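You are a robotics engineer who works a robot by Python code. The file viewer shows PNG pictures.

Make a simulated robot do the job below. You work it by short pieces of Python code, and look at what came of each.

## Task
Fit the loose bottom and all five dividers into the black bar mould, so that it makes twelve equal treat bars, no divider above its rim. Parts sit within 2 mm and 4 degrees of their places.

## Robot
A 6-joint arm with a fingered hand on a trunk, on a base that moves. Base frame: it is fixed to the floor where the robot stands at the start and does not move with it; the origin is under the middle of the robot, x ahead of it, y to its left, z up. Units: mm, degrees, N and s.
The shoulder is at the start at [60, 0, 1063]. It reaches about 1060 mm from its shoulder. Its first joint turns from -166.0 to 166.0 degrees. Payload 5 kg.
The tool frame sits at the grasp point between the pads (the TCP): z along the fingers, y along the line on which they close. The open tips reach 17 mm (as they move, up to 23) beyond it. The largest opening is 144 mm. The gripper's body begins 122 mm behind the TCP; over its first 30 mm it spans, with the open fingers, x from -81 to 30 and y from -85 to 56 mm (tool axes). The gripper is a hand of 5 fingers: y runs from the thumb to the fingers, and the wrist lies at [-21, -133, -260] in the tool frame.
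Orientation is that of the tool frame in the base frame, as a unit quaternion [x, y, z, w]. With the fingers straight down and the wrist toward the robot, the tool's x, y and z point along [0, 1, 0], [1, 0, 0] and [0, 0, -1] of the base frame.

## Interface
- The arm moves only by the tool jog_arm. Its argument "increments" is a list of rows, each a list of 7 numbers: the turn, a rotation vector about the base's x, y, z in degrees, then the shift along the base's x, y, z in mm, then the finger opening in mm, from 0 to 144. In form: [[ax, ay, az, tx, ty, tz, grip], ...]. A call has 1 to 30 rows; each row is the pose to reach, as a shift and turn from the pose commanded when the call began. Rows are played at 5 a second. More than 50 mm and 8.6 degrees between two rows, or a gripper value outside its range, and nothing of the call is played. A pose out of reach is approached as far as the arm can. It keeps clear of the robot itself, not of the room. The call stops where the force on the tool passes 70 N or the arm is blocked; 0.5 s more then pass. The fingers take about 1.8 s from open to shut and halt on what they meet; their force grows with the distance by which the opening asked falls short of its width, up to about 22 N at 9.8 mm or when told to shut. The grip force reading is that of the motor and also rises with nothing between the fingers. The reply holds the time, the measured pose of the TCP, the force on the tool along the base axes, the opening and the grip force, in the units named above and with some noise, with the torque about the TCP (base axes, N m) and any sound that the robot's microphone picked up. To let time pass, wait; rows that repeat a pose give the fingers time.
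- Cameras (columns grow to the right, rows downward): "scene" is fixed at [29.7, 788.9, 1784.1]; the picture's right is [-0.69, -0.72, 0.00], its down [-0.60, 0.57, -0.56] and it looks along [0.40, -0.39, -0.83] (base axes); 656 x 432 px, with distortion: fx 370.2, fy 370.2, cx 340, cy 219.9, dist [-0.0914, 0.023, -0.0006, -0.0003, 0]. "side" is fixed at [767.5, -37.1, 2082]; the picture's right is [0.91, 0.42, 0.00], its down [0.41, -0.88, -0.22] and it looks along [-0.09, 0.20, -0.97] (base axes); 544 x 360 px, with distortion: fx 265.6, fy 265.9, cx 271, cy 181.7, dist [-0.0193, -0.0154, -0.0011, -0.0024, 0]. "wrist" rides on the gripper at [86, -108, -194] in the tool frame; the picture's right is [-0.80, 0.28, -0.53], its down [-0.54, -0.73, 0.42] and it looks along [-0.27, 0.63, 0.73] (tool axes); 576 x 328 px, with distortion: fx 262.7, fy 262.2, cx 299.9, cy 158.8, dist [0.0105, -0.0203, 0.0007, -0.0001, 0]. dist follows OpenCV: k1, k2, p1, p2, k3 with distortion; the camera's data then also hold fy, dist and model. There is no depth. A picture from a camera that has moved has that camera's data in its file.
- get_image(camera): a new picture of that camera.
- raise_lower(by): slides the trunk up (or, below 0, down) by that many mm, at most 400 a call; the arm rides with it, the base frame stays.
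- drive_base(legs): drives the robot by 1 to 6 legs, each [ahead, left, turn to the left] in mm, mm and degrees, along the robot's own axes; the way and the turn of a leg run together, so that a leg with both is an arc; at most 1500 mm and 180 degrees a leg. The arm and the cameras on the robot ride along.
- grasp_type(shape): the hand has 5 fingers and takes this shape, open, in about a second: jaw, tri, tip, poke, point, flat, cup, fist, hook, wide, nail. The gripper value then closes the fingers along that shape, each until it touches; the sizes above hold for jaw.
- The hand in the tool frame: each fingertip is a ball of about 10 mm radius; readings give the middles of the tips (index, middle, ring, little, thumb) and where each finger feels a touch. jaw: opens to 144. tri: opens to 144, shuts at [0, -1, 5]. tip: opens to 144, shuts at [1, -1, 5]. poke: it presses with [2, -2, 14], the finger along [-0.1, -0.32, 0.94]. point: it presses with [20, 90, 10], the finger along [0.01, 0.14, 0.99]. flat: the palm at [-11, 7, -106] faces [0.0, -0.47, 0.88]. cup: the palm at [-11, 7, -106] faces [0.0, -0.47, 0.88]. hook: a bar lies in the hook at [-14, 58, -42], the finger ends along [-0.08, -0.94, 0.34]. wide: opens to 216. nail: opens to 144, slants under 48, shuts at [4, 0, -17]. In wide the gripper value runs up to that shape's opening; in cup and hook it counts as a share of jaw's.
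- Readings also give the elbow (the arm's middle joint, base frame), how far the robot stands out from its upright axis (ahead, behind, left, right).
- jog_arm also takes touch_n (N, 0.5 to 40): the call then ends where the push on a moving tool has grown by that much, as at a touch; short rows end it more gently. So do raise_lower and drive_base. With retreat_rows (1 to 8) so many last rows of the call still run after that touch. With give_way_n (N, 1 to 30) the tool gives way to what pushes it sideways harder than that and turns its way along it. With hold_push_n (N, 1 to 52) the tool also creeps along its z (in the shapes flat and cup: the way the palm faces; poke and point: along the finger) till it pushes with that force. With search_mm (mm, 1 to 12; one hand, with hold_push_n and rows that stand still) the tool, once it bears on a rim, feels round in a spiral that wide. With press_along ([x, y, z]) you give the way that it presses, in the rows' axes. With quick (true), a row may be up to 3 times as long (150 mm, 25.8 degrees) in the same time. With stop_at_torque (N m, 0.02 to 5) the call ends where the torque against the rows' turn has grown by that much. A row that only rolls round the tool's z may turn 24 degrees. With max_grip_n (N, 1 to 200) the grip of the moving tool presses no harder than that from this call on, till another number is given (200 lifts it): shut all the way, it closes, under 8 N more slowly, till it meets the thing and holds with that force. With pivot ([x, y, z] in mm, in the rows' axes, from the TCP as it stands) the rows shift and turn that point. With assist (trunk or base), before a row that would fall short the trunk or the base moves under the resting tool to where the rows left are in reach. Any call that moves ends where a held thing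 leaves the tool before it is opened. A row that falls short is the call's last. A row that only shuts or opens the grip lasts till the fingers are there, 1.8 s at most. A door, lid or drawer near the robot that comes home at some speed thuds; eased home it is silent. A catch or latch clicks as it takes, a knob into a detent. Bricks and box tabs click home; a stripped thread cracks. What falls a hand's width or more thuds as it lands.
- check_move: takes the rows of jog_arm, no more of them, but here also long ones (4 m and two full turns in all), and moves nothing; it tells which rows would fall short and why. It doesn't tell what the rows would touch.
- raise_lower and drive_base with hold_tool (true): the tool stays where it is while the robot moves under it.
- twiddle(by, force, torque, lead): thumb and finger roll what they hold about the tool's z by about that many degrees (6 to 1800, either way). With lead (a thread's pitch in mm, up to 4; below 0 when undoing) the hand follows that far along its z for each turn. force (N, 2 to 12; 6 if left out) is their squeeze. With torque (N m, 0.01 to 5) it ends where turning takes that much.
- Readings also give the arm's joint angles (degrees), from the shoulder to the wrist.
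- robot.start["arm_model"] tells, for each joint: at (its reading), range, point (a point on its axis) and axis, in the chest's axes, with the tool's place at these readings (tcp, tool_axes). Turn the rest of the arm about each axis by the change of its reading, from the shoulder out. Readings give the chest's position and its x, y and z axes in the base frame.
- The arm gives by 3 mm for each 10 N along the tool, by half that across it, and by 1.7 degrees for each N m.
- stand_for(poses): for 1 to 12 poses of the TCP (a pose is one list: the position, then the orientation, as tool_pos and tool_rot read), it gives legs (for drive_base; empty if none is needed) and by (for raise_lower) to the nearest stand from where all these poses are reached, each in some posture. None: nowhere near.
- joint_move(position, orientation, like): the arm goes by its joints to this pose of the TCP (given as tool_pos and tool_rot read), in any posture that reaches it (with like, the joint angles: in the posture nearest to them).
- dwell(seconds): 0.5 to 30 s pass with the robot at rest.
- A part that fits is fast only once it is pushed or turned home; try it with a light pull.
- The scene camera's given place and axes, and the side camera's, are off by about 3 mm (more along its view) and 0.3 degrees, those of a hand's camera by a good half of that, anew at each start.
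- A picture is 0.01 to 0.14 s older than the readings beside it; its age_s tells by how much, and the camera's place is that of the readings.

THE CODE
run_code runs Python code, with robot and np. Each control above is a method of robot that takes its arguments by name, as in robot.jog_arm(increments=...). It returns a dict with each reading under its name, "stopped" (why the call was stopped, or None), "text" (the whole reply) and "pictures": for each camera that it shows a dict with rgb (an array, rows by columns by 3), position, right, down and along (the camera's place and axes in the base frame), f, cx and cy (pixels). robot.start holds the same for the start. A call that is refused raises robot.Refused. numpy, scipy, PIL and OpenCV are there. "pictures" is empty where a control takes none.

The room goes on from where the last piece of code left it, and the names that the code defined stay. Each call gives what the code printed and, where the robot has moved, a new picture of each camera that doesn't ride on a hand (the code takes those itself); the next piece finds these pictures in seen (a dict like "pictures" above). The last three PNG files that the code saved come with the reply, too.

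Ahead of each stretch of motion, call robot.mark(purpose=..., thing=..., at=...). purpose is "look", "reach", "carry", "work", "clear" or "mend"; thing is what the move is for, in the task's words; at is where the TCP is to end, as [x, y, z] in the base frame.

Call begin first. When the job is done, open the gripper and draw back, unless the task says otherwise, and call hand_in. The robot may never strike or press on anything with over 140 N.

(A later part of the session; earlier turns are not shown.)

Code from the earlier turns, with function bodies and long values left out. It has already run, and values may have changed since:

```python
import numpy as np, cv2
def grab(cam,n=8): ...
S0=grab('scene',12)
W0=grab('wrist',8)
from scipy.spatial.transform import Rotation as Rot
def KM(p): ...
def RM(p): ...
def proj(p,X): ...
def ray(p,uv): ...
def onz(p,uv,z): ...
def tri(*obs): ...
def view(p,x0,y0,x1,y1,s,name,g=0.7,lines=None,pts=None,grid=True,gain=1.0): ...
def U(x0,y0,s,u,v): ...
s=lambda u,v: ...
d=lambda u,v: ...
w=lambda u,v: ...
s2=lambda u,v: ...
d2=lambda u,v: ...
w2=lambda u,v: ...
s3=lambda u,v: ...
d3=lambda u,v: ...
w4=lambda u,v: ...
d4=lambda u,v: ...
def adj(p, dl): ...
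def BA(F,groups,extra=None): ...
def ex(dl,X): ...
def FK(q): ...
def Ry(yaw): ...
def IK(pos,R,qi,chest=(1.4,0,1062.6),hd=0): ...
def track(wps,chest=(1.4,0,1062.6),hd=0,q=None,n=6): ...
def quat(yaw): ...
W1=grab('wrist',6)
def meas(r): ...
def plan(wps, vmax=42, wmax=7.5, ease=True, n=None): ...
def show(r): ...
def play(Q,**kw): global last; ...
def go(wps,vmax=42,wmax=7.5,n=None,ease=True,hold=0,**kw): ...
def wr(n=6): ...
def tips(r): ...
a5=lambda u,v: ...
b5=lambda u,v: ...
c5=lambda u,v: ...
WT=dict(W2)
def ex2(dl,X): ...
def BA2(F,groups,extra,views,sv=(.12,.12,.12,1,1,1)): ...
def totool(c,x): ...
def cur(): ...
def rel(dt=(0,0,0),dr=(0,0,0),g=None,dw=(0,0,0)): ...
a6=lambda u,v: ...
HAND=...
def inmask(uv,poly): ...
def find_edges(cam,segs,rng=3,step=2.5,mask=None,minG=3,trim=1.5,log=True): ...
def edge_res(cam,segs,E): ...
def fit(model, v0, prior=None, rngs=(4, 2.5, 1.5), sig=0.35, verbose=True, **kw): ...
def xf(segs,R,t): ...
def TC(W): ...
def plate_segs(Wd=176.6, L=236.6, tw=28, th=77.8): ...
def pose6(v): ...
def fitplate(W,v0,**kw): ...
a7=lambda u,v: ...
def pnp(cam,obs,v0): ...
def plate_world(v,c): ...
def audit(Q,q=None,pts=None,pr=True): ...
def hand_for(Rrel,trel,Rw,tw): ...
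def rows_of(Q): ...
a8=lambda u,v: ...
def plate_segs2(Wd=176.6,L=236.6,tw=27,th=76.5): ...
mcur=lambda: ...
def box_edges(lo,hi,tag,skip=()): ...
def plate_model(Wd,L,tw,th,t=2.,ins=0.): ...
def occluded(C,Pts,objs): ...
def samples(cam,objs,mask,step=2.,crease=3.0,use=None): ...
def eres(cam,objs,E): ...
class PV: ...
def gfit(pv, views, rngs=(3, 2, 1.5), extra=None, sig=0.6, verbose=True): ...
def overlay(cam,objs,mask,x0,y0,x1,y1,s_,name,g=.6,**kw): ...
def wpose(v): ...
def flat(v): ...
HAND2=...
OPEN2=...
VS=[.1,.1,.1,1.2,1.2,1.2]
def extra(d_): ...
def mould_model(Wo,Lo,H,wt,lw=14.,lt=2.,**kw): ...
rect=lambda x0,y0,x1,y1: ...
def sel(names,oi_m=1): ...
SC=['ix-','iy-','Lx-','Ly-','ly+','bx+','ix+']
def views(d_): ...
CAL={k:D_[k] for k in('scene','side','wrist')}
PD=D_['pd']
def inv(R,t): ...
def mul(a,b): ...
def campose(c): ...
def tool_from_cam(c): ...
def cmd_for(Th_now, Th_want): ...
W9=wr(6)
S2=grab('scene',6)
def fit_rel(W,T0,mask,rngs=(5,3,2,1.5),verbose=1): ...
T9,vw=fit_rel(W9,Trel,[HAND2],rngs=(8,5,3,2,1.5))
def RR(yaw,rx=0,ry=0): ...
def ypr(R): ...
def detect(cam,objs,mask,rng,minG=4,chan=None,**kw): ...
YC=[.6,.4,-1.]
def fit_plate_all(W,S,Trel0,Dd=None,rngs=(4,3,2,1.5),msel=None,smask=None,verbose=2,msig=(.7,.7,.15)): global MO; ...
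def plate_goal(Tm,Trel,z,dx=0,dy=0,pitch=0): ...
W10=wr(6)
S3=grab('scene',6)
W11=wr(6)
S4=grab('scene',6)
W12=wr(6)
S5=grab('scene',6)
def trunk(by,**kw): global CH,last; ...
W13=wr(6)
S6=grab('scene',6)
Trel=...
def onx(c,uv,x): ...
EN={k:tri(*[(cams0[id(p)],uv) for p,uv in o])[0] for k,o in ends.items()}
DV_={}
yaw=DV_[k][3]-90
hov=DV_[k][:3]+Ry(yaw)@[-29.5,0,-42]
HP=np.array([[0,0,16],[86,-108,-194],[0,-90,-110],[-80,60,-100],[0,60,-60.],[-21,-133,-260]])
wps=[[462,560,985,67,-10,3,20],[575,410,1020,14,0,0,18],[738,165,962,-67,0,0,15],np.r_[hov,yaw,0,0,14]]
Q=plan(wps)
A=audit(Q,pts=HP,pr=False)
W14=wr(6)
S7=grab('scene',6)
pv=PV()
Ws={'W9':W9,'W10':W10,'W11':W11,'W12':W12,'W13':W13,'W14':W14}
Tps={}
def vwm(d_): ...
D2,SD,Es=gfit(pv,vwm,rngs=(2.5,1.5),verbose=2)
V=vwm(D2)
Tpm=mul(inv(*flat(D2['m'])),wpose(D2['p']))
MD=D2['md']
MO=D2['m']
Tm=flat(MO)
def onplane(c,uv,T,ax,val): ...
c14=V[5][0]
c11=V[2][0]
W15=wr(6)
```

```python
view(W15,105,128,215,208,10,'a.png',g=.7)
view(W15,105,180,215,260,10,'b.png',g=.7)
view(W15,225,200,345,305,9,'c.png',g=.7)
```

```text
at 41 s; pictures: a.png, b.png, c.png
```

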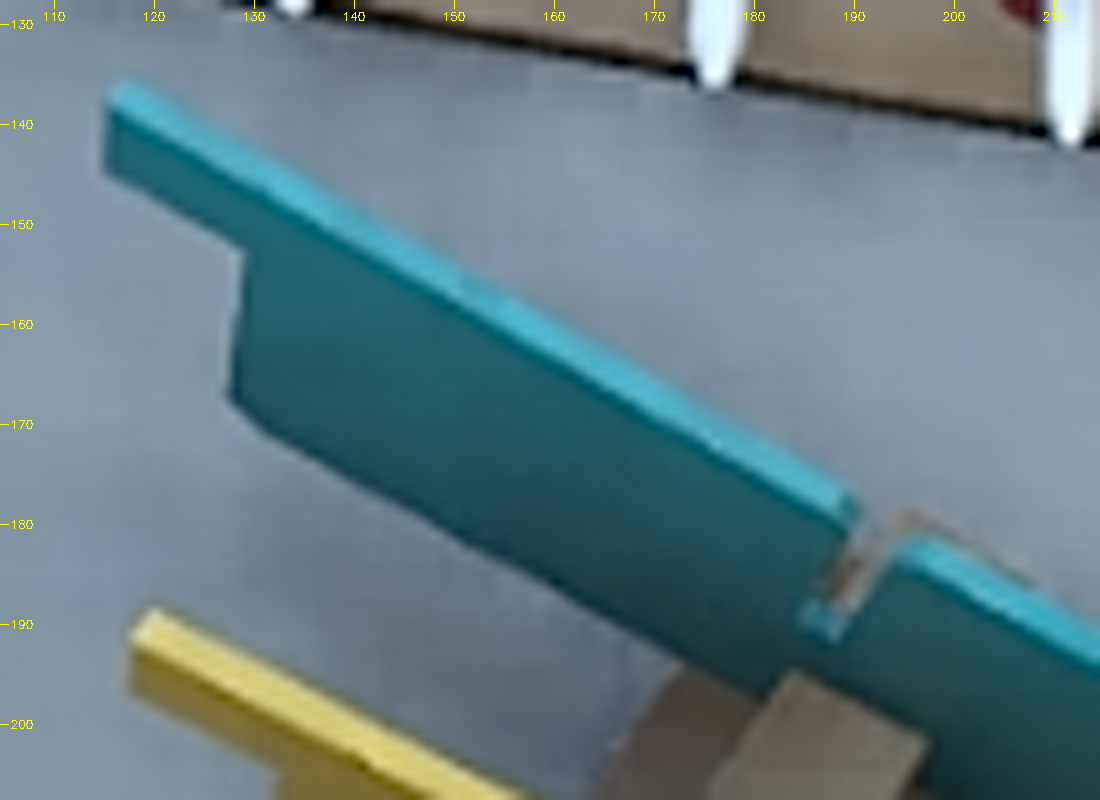

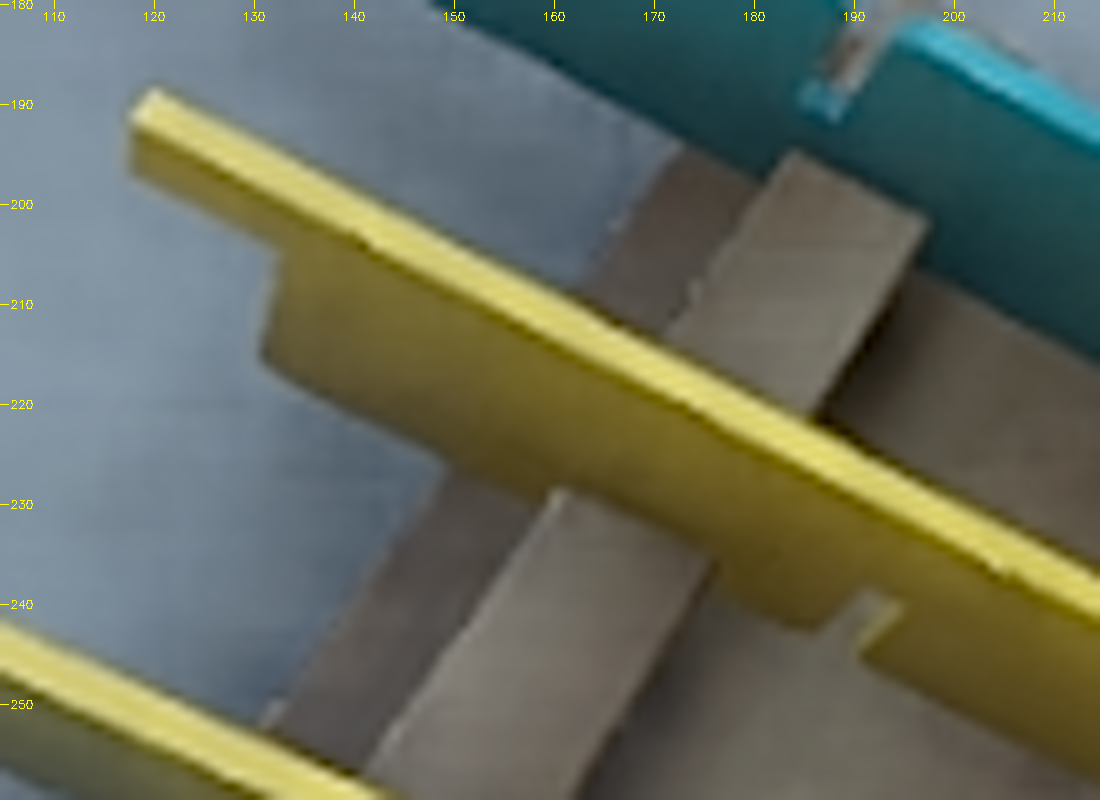

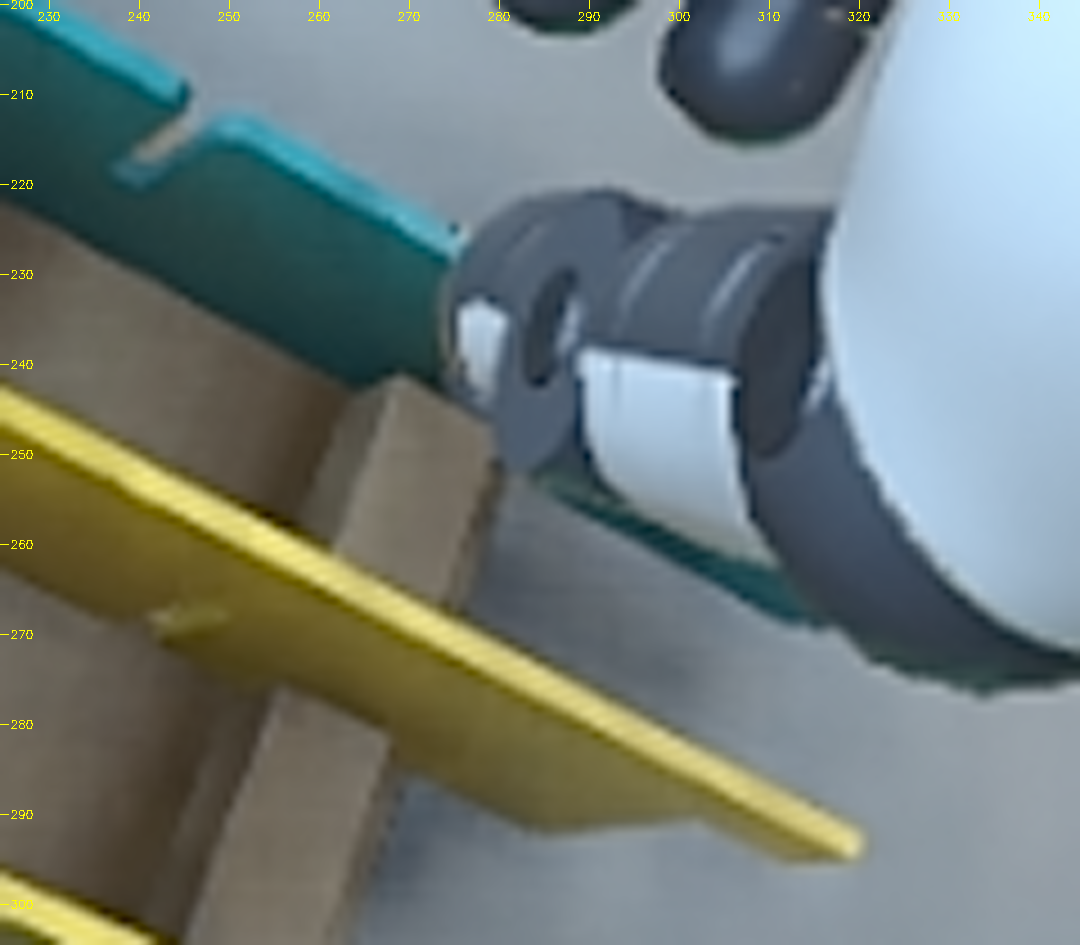

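```python
def div_model(kind,Le,Lb,Hd,he,td,pitch,sw,sd):
    v=lambda *x:np.array(x,float); t=td/2; a,b=Le/2,Lb/2; up=v(0,0,-1)
    cs=[-pitch,0,pitch] if kind=='T' else [-pitch/2,pitch/2]
    e=[-b]+[x for c in cs for x in(c-sw/2,c+sw/2)]+[b]
    bx=[((x0,-t,0),(x1,t,Hd)) for x0,x1 in zip(e[::2],e[1::2])]+[((b-1,-t,0),(a,t,he)),((-a,-t,0),(-b+1,t,he))]
    bx+=[((-b,-t,sd),(b,t,Hd))] if kind=='T' else [((-b,-t,0),(b,t,Hd-sd))]
    def runs(l,cs,gap):
        e=[-l]+[x for c in cs for x in(c-gap,c+gap)]+[l]; return list(zip(e[::2],e[1::2]))
    E=[]
    for sg in(1,-1):
        n=v(0,sg,0); y=sg*t; sn='-+'[sg>0]
        for x0,x1 in runs(a,cs if kind=='T' else [],5.5): E.append((v(x0,y,0),v(x1,y,0),n,up,'top'+sn))
        for x0,x1 in runs(b-4,cs if kind=='Y' else [],5.5): E.append((v(x0,y,Hd),v(x1,y,Hd),n,-up,'bot'+sn))
        for sx in(1,-1):
            xn='-+'[sx>0]
            E.append((v(sx*a,y,0),v(sx*a,y,he),n,v(sx,0,0),'eend'+xn)); E.append((v(sx*b,y,he),v(sx*a,y,he),n,-up,'ebot'+xn)); E.append((v(sx*b,y,he),v(sx*b,y,Hd-3),n,v(sx,0,0),'end'+xn))
            for c in cs:
                z0,z1=(3,sd) if kind=='T' else (Hd-sd,Hd-3)
                E.append((v(c+sx*sw/2,y,z0),v(c+sx*sw/2,y,z1),n,v(-sx,0,0),'slot'+xn))
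    return bx,E
def dmod(kind,dd): # dd: LeT,LbT,LeY,LbY,Hd,he,td,pitch,sw,sd
    return div_model(kind,*(dd[0:2] if kind=='T' else dd[2:4]),*dd[4:])
TEAL=[-1.,.5,.5]
KS=['Y1','T1','Y2','Y3','T2']
pv=PV(); pv.add('wrist',CAL['wrist'],[.06,.07,.05,.52,.52,.84]); pv.add('scene',CAL['scene'],[.07,.07,.08,1.4,1.4,1.7])
for k in['W0','W1','W15']: pv.add(k,np.zeros(6),VS)
pv.add('dd',[264,236,204,177,48,12,3.2,59.6,4.5,24],[4,4,4,4,5,3,1,.3,1.5,3]); pv.add('z',860,3)
for k in KS: pv.add(k,[DV_[k][0],DV_[k][1],DV_[k][3]-90,0],[4,4,1,3])
HAND3=np.array([[576,328],[576,120],[400,78],[372,84],[360,96],[318,124],[304,136],[292,160],[284,168],[274,190],[278,204],[284,218],[271,228],[274,246],[282,256],[318,274],[345,280],[420,245],[450,290],[480,328]],np.float32)
def rackobjs(d_): return [(dmod(k[0],d_['dd']),RR(d_[k][2],d_[k][3]),np.r_[d_[k][:2],d_['z']]) for k in KS]
def vwd(d_):
    ob=rackobjs(d_); u=lambda oi,nm,sil,uv:True
    return [(adj(W0,d_['wrist']+d_['W0']),ob,None,{'crease':2.2}),(adj(W1,d_['wrist']+d_['W1']),ob,None,{'crease':2.2}),(adj(W15,d_['wrist']+d_['W15']),ob,[HAND3],{'crease':2.2}),
            (adj(S0,d_['scene']),ob,None,{'crease':2.2,'use':lambda oi,nm,sil,uv:sil})]
D3,SD,Es=gfit(pv,vwd,rngs=(3.5,2.5,1.5,1.5),verbose=2)
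for k in D3: print(k,D3[k],SD[k])
V=vwd(D3); overlay(*V[2][:3],70,125,345,328,4,'a.png',g=.7); overlay(*V[0][:3],40,0,220,140,6,'b.png',g=.7); overlay(*V[2][:3],105,128,215,208,10,'c.png',g=.7)
```

```text
n 395 med 0.10 0bot+(19)-0.01 0end+(4)-0.05 0slot-(4)-0.22 0top-(43)-0.00 1bot+(37)-0.14 1end+(4)0.16 1slot-(5)-0.13 1top+(3)-0.02 1top-(39)0.07 2bot+(22)0.13 2end+(4)0.00 2slot-(4)-0.17 2top-(39)-0.03 3bot+(21)0.11 3end+(4)-0.00 3top-(38)-0.05 4bot+(36)0.19 4end+(4)-0.07 4slot-(4)-0.63 4top-(35)-0.12
  n 467 med 0.11 0bot+(28)-0.00 0end+(4)-0.23 0end-(3)-0.06 0top-(54)-0.03 1bot+(53)-0.13 1end+(4)0.36 1top+(23)-0.02 1top-(53)0.11 2bot+(28)0.16 2end+(3)-0.05 2top-(48)0.00 3bot+(25)1.55 3end+(3)-0.96 3top-(45)0.09 4bot-(41)-0.43 4top+(37)-0.04
  n 922 med 0.07 1bot+(44)0.12 1ebot+(6)0.53 1end+(4)-0.41 1top+(4)0.44 1top-(49)-0.13 2bot-(59)-0.04 2ebot+(8)-0.09 2slot+(3)0.12 2slot-(3)-0.02 2top+(105)-0.03 2top-(99)0.04 3bot-(46)-0.06 3ebot+(7)0.04 3ebot-(4)-0.03 3end+(4)-0.03 3end-(6)0.11 3slot+(3)-0.07 3slot-(5)-0.03 3top+(111)-0.02 3top-(109)0.03 4bot-(68)0.02 4ebot+(6)-0.03 4end+(6)0.01 4slot+(5)0.05 4slot-(6)-0.06 4top+(71)-0.03 4top-(73)0.05
  n 142 med 0.40 0bot-(11)-0.14 0top+(25)0.40 1bot-(4)-0.08 1top+(21)0.62 2top+(20)-0.25 3top+(23)-0.37 4bot-(4)-0.12 4top+(21)0.75
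wrist [ 0.03 -0.02  0.06 -0.38  1.49 -0.35] [0.06 0.06 0.05 0.49 0.48 0.78]
scene [-0.32  0.12  0.18 -0.58 -0.12  0.87] [0.05 0.05 0.08 1.16 1.17 1.65]
W0 [ 0.02  0.04  0.08  0.68 -0.54 -1.13] [0.07 0.08 0.08 0.89 0.95 0.92]
W1 [-0.01 -0.09  0.05 -0.8   0.24  0.54] [0.08 0.08 0.08 0.83 0.94 0.88]
W15 [ 0.09  0.02 -0.08 -0.22  0.47  0.23] [0.09 0.09 0.07 0.95 0.85 0.84]
dd [263.11 237.43 203.3  177.34  50.54  13.07   2.82  59.6    4.32  23.99] [1.05 0.85 0.88 0.65 0.45 0.39 0.04 0.23 0.32 3.  ]
z [860.12] [1.23]
Y1 [756.76 278.24 -77.26   3.85] [1.12 0.91 0.11 0.25]
T1 [764.8  244.22 -77.22   0.67] [1.15 0.88 0.09 0.14]
Y2 [773.38 207.52 -77.27  -0.05] [0.95 0.84 0.08 0.13]
Y3 [781.68 170.55 -77.27  -0.12] [0.95 0.83 0.09 0.16]
T2 [790.07 133.62 -77.24  -0.59] [0.96 0.83 0.09 0.19]
at 41 s; pictures: a.png, b.png, c.png
```

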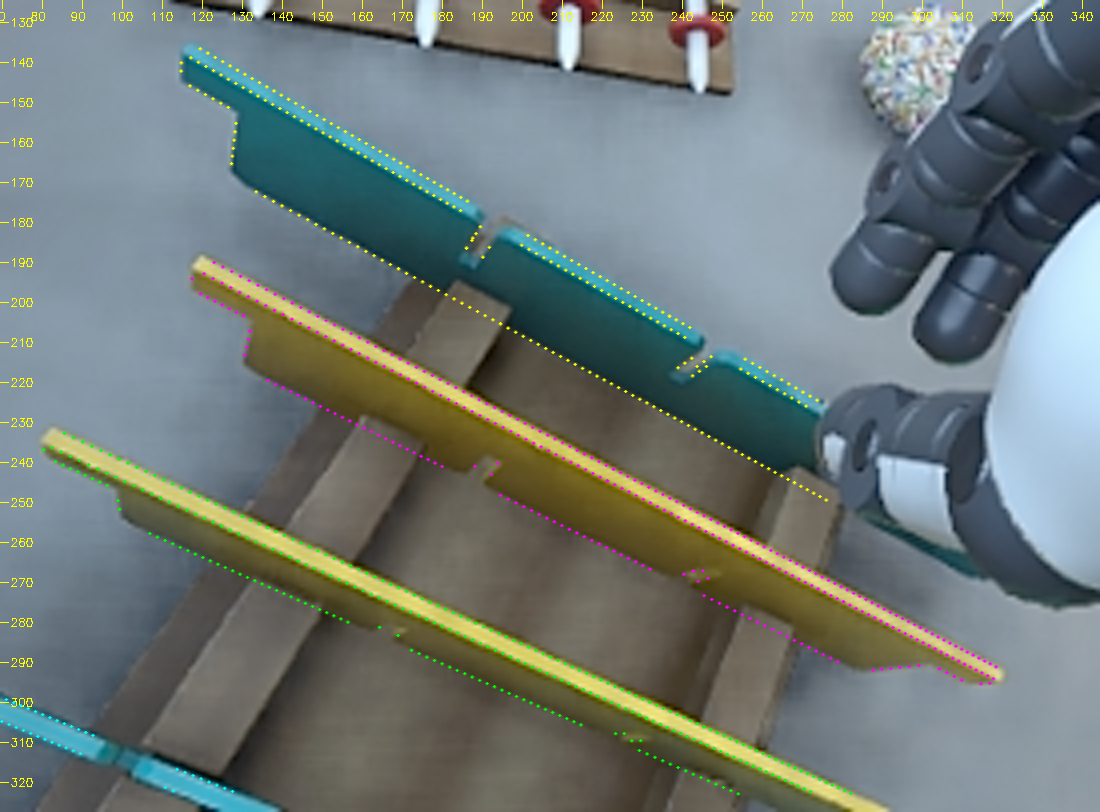

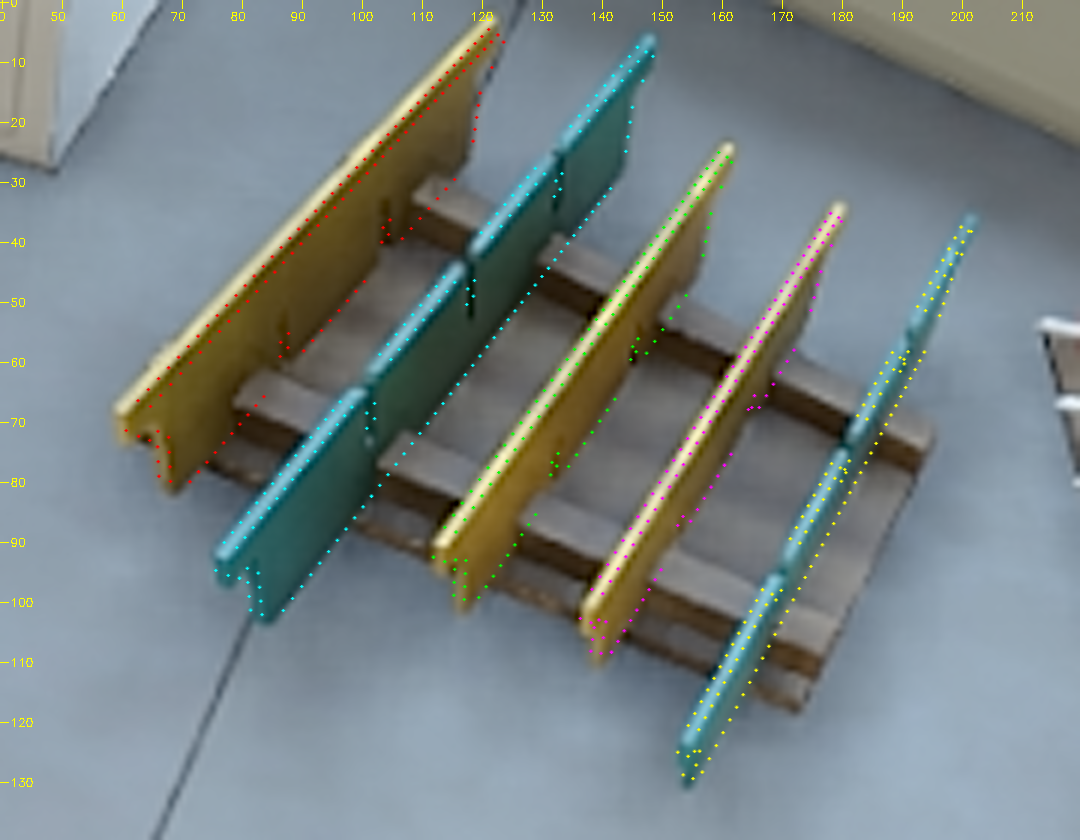

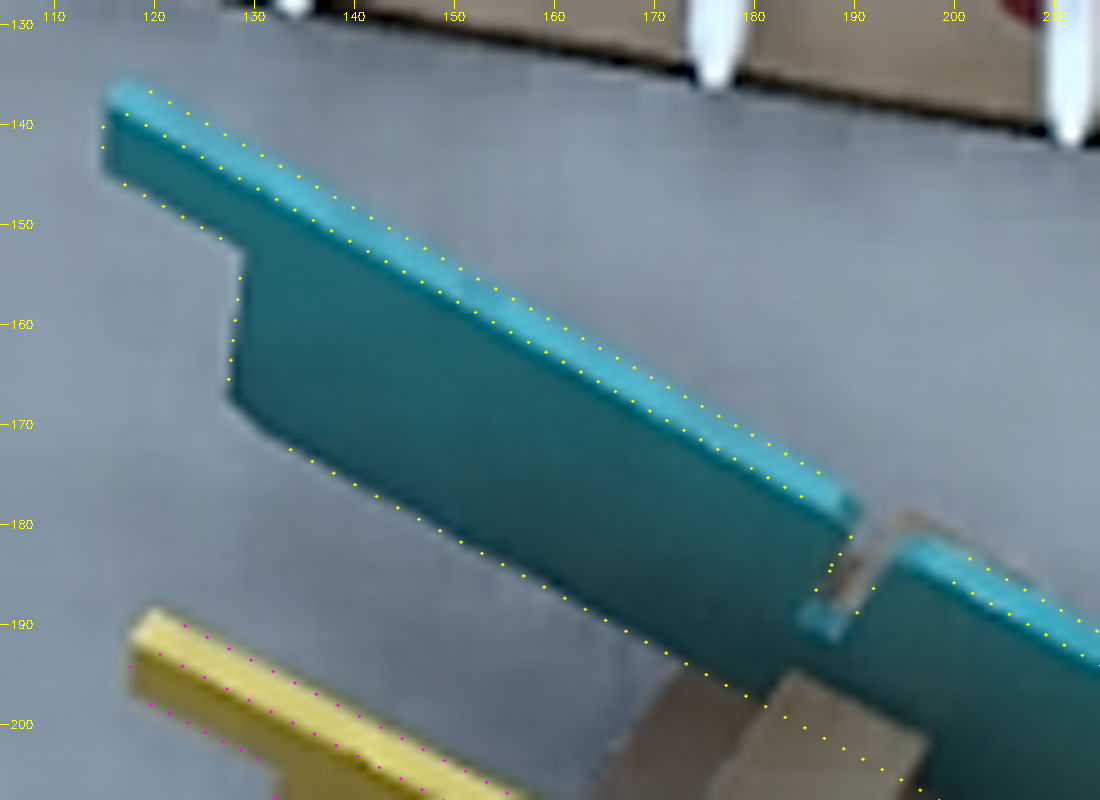

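```python
DD=D3['dd']; DD[6]=2.9; CAL['wrist']=D3['wrist']; CT=adj(WT,CAL['wrist'])
RK={k:np.r_[D3[k][:2],D3['z'],D3[k][2]] for k in KS}; RK['Y1'][:2]=[756.5,281.2]
Th=tool_from_cam(V[2][0]); print(Th[1],ypr(Th[0]),cur())
def grasp_goal(Td,gx,depth=5.5): return mul(Td,(np.eye(3),np.array([gx,1.0,depth])))
g1=cmd_for(Th,grasp_goal(flat(RK['T2']),-29.8)); print(g1)
g0=g1.copy(); g0[2]+=26
go([g0,g1],vmax=14)
W16=wr(4)
def fit_tool(W,kind,T0,rngs=(3,2,1.5),verbose=1,sig=(5,5,5,3,3,3),mask=None):
    pv=PV(); pv.add('p',np.r_[T0[1],Rot.from_matrix(T0[0]).as_rotvec(degrees=True)],sig); dm=dmod(kind,DD)
    vw=lambda d_:[(TC(W),[(dm,*pose6(d_['p']))],mask or [HAND3],{'crease':2.2})]
    d_,sd,E=gfit(pv,vw,rngs,verbose=verbose); print(d_['p'],sd['p']); return pose6(d_['p']),vw(d_)[0]
Tr,vw=fit_tool(W16,'T',(np.eye(3),np.array([29.8,-1,-5.5])),verbose=2)
overlay(*vw[:3],70,90,345,300,4,'a.png',g=.7)
```

```text
[760.77 127.92 904.03] [-77.42   0.     0.05] [760.32 127.51 902.35 -77.29  -0.     0.    14.  ]
[760.78 125.66 852.94 -77.12  -0.    -0.05  14.  ]
t 43.0 stop None pos [760.4 124.5 853.8] ypr [-77.26  -0.13   0.1 ] F [0.3, 0.2, 0.1] T [-0.01, 0.0, 0.02] gap 14.1 gf 0.0
    ['fingertips: [[13.3, 16.5, 6.4], [-12.1, 17.7, 6.1], [-34.4, -10.2, -79.1], [-52.6, -11.9, -87.5], [-0.6, -18.5, 3.8]]', 'joint angles: [-16.1, 29.4, 0.0, 94.2, -63.2, 77.4, 92.5]', "joints allow a turn about the tool's z of: [140.0, -60.0]", 'trunk travel left (down, up): [-427.0, 163.0]']
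  n 255 med 0.05 0bot-(63)0.00 0ebot+(8)0.03 0eend+(3)-0.06 0eend-(3)-0.09 0end+(8)0.00 0slot+(9)0.11 0slot-(9)-0.16 0top+(75)0.01 0top-(77)-0.02
[29.72 -1.13 -5.33 -0.59 -0.09  0.  ] [0.2  0.22 0.42 0.12 0.24 0.12]
at 43 s; pictures: scene, side, a.png
```

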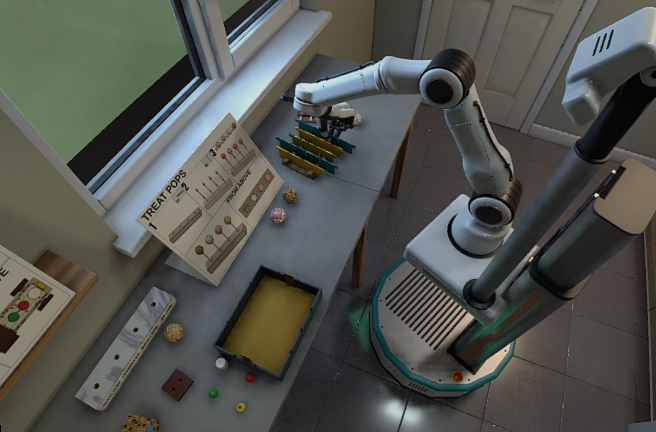

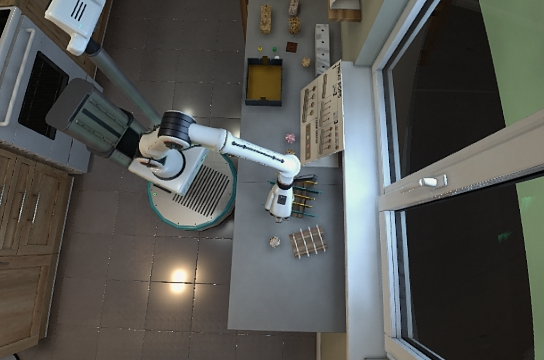

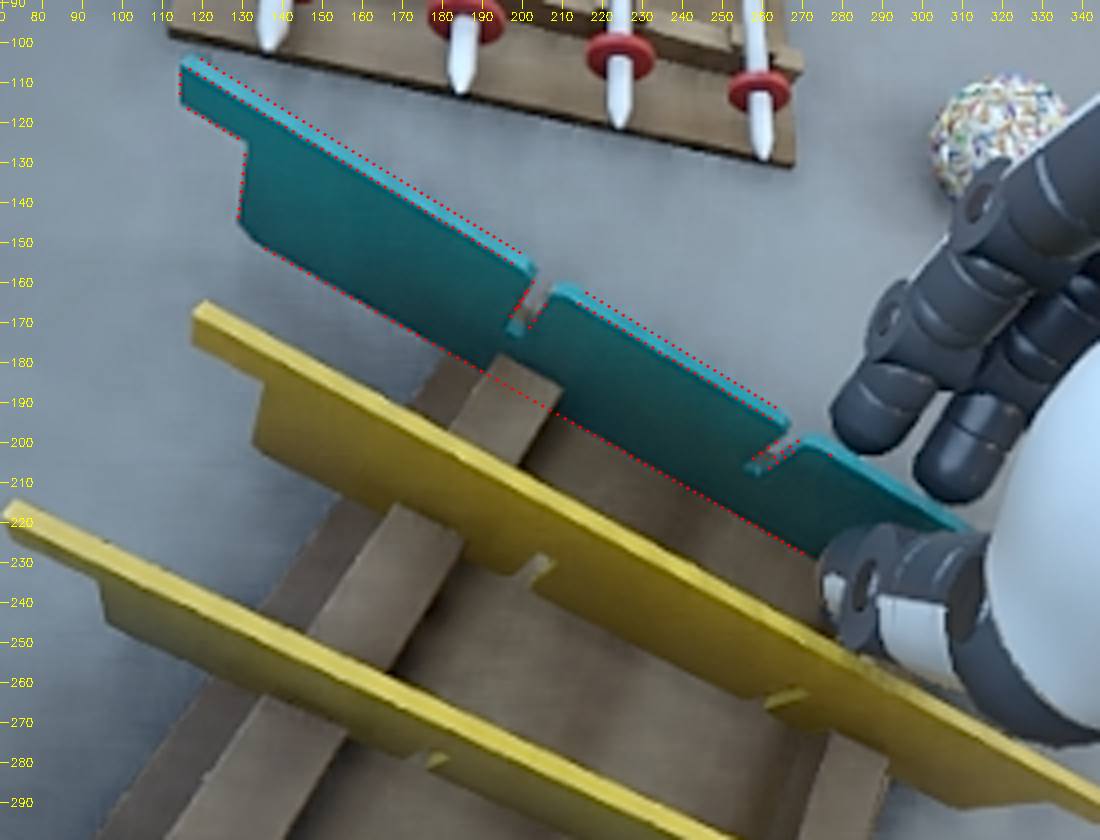

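```python
play(np.array([rel(g=0)]))
robot.mark(purpose='carry',thing='first teal (long) divider',at=[429,683,852])
play(np.array([rel(dw=(0,0,z)) for z in(4,11,22,40,62,80)]))
W17=wr(5)
Tr,vw=fit_tool(W17,'T',Tr,rngs=(5,3,2,1.5),verbose=2,mask=[HAND])
overlay(*vw[:3],70,90,345,300,4,'a.png',g=.7)
```

```text
t 44.5 stop None pos [760.3 124.4 853.8] ypr [-77.26  -0.13   0.1 ] F [-0.4, 0.2, 0.4] T [0.0, -0.01, 0.01] gap 0.0 gf 21.5
    ['mean force: [-0.03, -0.06, 0.17]', 'fingertips: [[11.6, 8.0, 5.3], [-10.6, 7.8, 5.2], [-35.0, -8.8, -86.7], [-50.7, -10.5, -95.6], [-0.2, -9.5, 3.9]]', 'touch: [[12.2, 0.6, 5.0], [-11.2, 0.9, 4.9], -, -, [0.2, -1.8, 3.6]]', 'joint angles: [-16.1, 29.4, 0.0, 94.2, -63.2, 77.4, 92.5]', "joints allow a turn about the tool's z of: [140.0, -60.0]", 'trunk travel left (down, up): [-427.0, 163.0]']
t 46.2 stop None pos [760.  126.  932.2] ypr [-77.26  -0.13   0.1 ] F [0.4, -0.3, -0.6] T [0.0, 0.04, -0.01] gap 0.0 gf 22.2
    ['fingertips: [[11.6, 8.0, 5.3], [-12.3, 7.6, 4.7], [-36.1, -4.9, -93.0], [-53.0, -7.8, -100.1], [-0.1, -9.7, 2.7]]', 'touch: [[11.3, 0.4, 4.8], [-11.9, 0.5, 5.5], -, -, [-0.5, -2.3, 4.1]]', 'joint angles: [-16.2, 24.3, 0.0, 89.8, -64.2, 86.6, 82.7]', "joints allow a turn about the tool's z of: [70.0, -70.0]", 'trunk travel left (down, up): [-427.0, 163.0]']
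  n 196 med 0.06 0bot-(75)0.00 0ebot+(6)-0.12 0eend+(3)-0.27 0eend-(3)-0.20 0end+(8)0.00 0slot+(8)0.20 0slot-(9)-0.24 0top+(80)-0.01
[29.91  0.25 -2.85 -0.08 -0.74  1.01] [0.21 0.27 0.5  0.13 0.25 0.13]
at 46 s; pictures: scene, side, a.png
```

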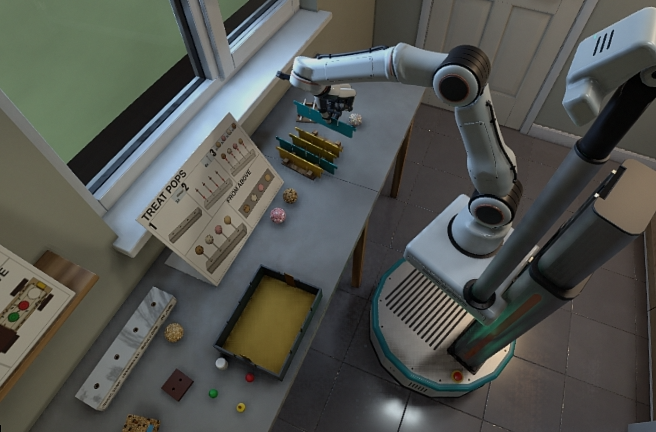

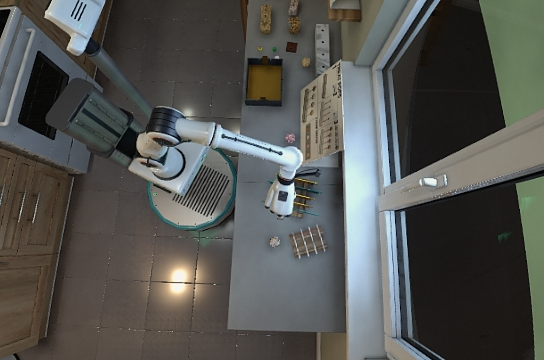

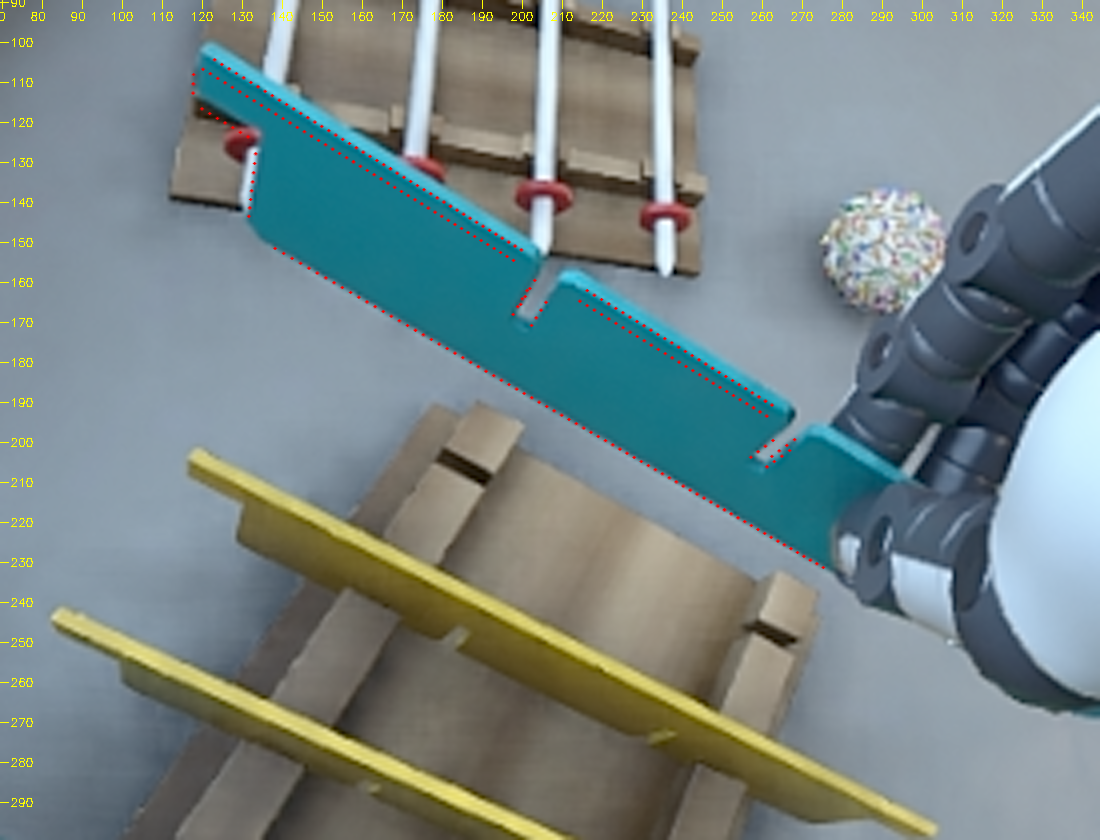

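```python
CHN={'T':TEAL,'Y':YC}
def fit_tool(W,kind,T0,rngs=(5,3,2),verbose=1,sig=(2,1,2,3,2,3),mask=None):
    dm=dmod(kind,DD); v0=np.r_[T0[1],Rot.from_matrix(T0[0]).as_rotvec(degrees=True)]; v=v0
    for kw,rg in(({'crease':.01,'use':lambda oi,nm,sil,uv:sil and nm[:4]!='slot','chan':{0:CHN[kind]}},rngs),({'crease':2.2},(1.2,1.2))):
        pv=PV(); pv.add('p',v,sig,v0)
        vw=lambda d_:[(TC(W),[(dm,*pose6(d_['p']))],mask or [HAND],kw)]
        d_,sd,E=gfit(pv,vw,rg,verbose=verbose); v=d_['p']; print(v,sd['p'])
    return pose6(v),vw(d_)[0]
Tr,vw=fit_tool(W17,'T',pose6([29.72,-1.13,-5.33,-.59,-.09,0]),verbose=2)
overlay(*vw[:3],105,90,295,240,6,'a.png',g=.7)
SL={'Tfar':(Ry(0)@Ry(0).T,None)}
def slotT(x): return (np.array([[0,-1,0],[1,0,0],[0,0,1.]]),np.array([x,0,0.]))   # teal: its x along mould y
def slotY(y): return (np.eye(3),np.array([0,y,0.]))
def div_goal(Tm,slot,Tr,z,dx=0,dy=0): return mul(mul(mul(Tm,slot),(np.eye(3),np.array([dx,dy,z]))),inv(*Tr))
h=div_goal(Tm,slotT(-29.8),Tr,-64); print(h[1],ypr(h[0]))
Th=tool_from_cam(adj(W17,CAL['wrist'])); print(Th[1],ypr(Th[0]),cur())
def divpts(kind,Tr):
    a=DD[0 if kind=='T' else 2]/2
    return np.array([[x,0,z] for x in(-a,0,a) for z in(0,50.5)])@Tr[0].T+Tr[1]
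goal=np.r_[h[1]+[0,0,-1],ypr(h[0]),0]
wps=[[715,215,962,-66,0,0,0],[575,470,972,-18,0,0,0],[455,645,955,16,0,0,0],goal]
Q=plan(wps); print(len(Q)); A=audit(Q,pts=np.vstack([divpts('T',Tr),HP]))
```

```text
n 188 med 0.03 0bot-(76)0.01 0ebot+(8)0.20 0ebot-(4)0.22 0eend+(3)2.55 0eend-(3)-0.27 0end+(9)-0.11 0end-(4)0.19 0top+(81)-0.01
[30.   -0.08 -8.21  2.04 -0.24  0.75] [0.82 0.38 0.6  0.21 0.56 0.32]
  n 292 med 0.07 0bot-(76)0.00 0ebot+(8)0.16 0ebot-(4)0.01 0eend-(3)-0.05 0end+(10)-0.56 0end-(4)0.08 0slot+(11)0.29 0slot-(11)-0.00 0top+(81)0.00 0top-(82)-0.02
[30.11  0.31 -7.63  2.44 -0.45  0.87] [0.18 0.23 0.4  0.13 0.2  0.11]
[429.75 682.9  913.28] [24.08 -2.45  0.43]
[761.69 127.28 932.32] [-77.24  -0.03   0.02] [760.78 125.66 932.94 -77.12  -0.    -0.05   0.  ]
19
[755. 137. 938. -76.  -0.  -0.] [-17.  24.  90. -64.  87.  82.] e0 step 1 sign 189 zmin 894 umax 904
[743. 160. 947. -73.  -0.  -0.] [-20.  22.  92. -64.  87.  81.] e0 step 3 sign 180 zmin 903 umax 904
[726. 194. 958. -69.  -0.  -0.] [-24.  19.  94. -64.  87.  81.] e0 step 4 sign 154 zmin 915 umax 903
[708. 228. 963. -64.   0.   0.] [-28.  17.  96. -64.  87.  80.] e0 step 4 sign 101 zmin 919 umax 901
[690. 263. 965. -58.   0.   0.] [-32.  15.  98. -64.  85.  80.] e0 step 4 sign 46 zmin 922 umax 898
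[671. 298. 967. -52.   0.   0.] [-36.  13. 100. -64.  83.  79.] e0 step 4 sign 13 zmin 924 umax 892
[653. 333. 969. -45.   0.   0.] [-40.  12. 102. -63.  81.  78.] e0 step 4 sign 19 zmin 925 umax 884
[634. 367. 970. -39.   0.   0.] [-44.  11. 103. -63.  79.  77.] e0 step 4 sign 29 zmin 926 umax 873
[615. 402. 971. -32.   0.   0.] [-48.  10. 104. -62.  76.  75.] e0 step 4 sign 42 zmin 927 umax 860
[596. 436. 972. -25.   0.   0.] [-51.  10. 104. -62.  74.  73.] e0 step 4 sign 55 zmin 928 umax 844
[575. 469. 972. -18.   0.   0.] [-55.  10. 104. -61.  72.  72.] e0 step 4 sign 71 zmin 928 umax 827
[554. 503. 972. -12.   0.   0.] [-58.  10. 104. -60.  70.  70.] e0 step 3 sign 88 zmin 928 umax 807
[532. 535. 970.  -6.   0.   0.] [-61.  11. 103. -59.  67.  68.] e0 step 3 sign 106 zmin 926 umax 785
[510. 567. 967.   1.   0.   0.] [-64.  12. 102. -59.  65.  67.] e0 step 3 sign 126 zmin 924 umax 762
[487. 599. 964.   7.   0.   0.] [-67.  13. 101. -58.  63.  65.] e0 step 3 sign 155 zmin 920 umax 746
[464. 631. 958.  13.   0.   0.] [-70.  15.  99. -56.  60.  62.] e0 step 3 sign 186 zmin 914 umax 740
[444. 661. 944.  19.  -1.   0.] [-72.  17.  98. -56.  55.  62.] e0 step 4 sign 187 zmin 900 umax 734
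[434. 676. 923.  23.  -2.   0.] [-73.  19.  99. -58.  51.  66.] e0 step 4 sign 182 zmin 880 umax 730
[430. 683. 912.  24.  -2.   0.] [-74.  20. 100. -59.  49.  68.] e0 step 2 sign 179 zmin 870 umax 728
at 46 s; pictures: a.png
```

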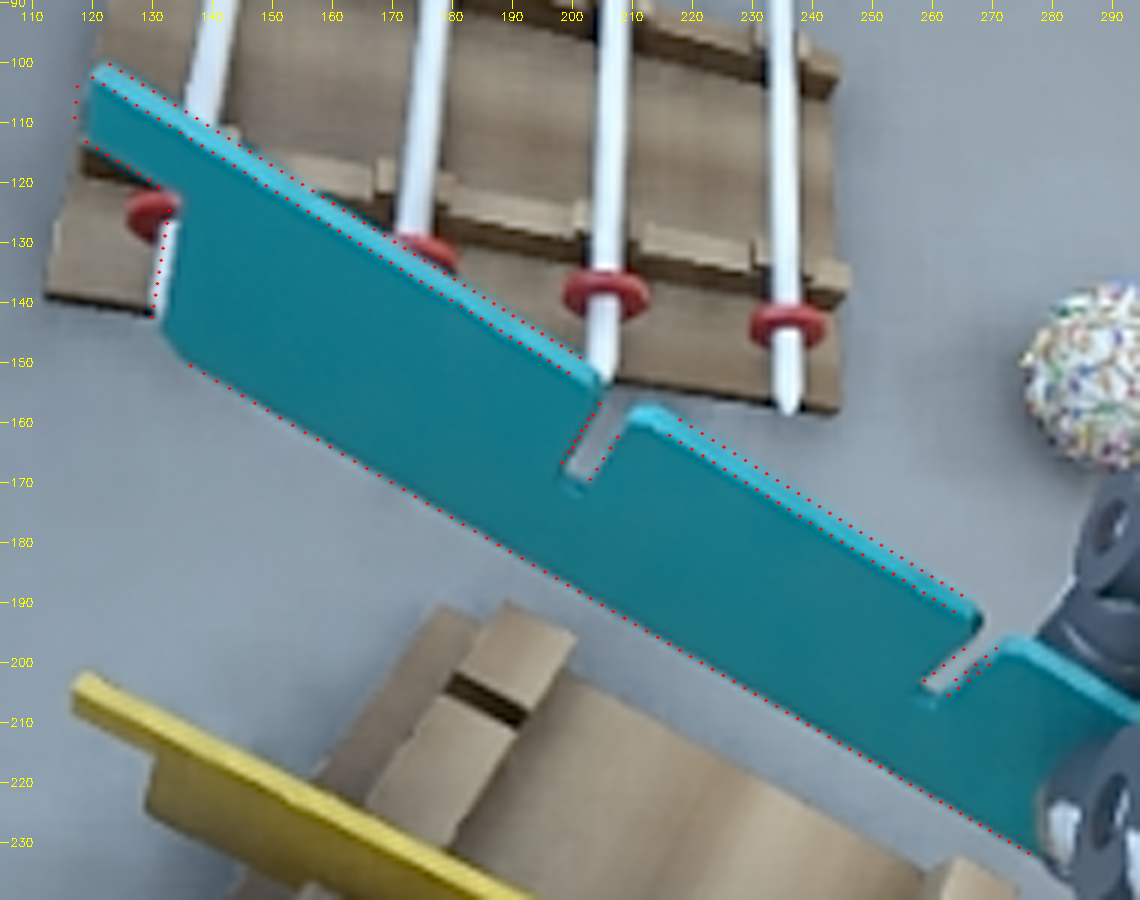

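```python
wps=[[675,185,960,-66,0,0,0],[520,430,972,-16,0,0,0],[440,635,955,18,0,0,0],goal]
Q=plan(wps); A=audit(Q,pts=np.vstack([divpts('T',Tr),HP]),pr=False); print(len(Q),A[:,:2].max(0),A[:,2:4].min(0),A[:,5:].min(0),A[:,5:].max(0))
assert A[:,2].min()>65 and A[:,0].max()<1
play(Q)
W18=wr(6); S8=grab('scene',6); S8['cam']='scene'
view(W18,0,20,400,328,3,'a.png',g=.6); view(S8,195,240,345,395,6,'b.png',g=.6)
```

```text
19 [0.   5.71] [ 69.33 869.64] [-73.8   -1.65   0.    91.72 -64.14  48.55  62.14] [-17.08  22.63   0.   117.37 -55.64  86.21  82.6 ]
t 51.1 stop None pos [430.9 682.1 911.9] ypr [24.07 -2.42  0.48] F [0.1, 0.3, -0.4] T [-0.04, 0.0, 0.03] gap 0.0 gf 21.9
    ['fingertips: [[13.0, 8.0, 5.3], [-12.3, 7.6, 4.7], [-36.1, -4.9, -93.0], [-53.0, -7.8, -100.1], [1.0, -9.3, 4.4]]', 'touch: [[13.0, 1.6, 5.8], [-12.3, 0.7, 4.6], -, -, [-0.1, -2.2, 3.5]]', 'joint angles: [-73.8, 19.7, 0.0, 100.4, -59.0, 48.4, 68.0]', "joints allow a turn about the tool's z of: [100.0, -30.0]", 'trunk travel left (down, up): [-427.0, 163.0]']
at 51 s; pictures: scene, side, a.png, b.png
```

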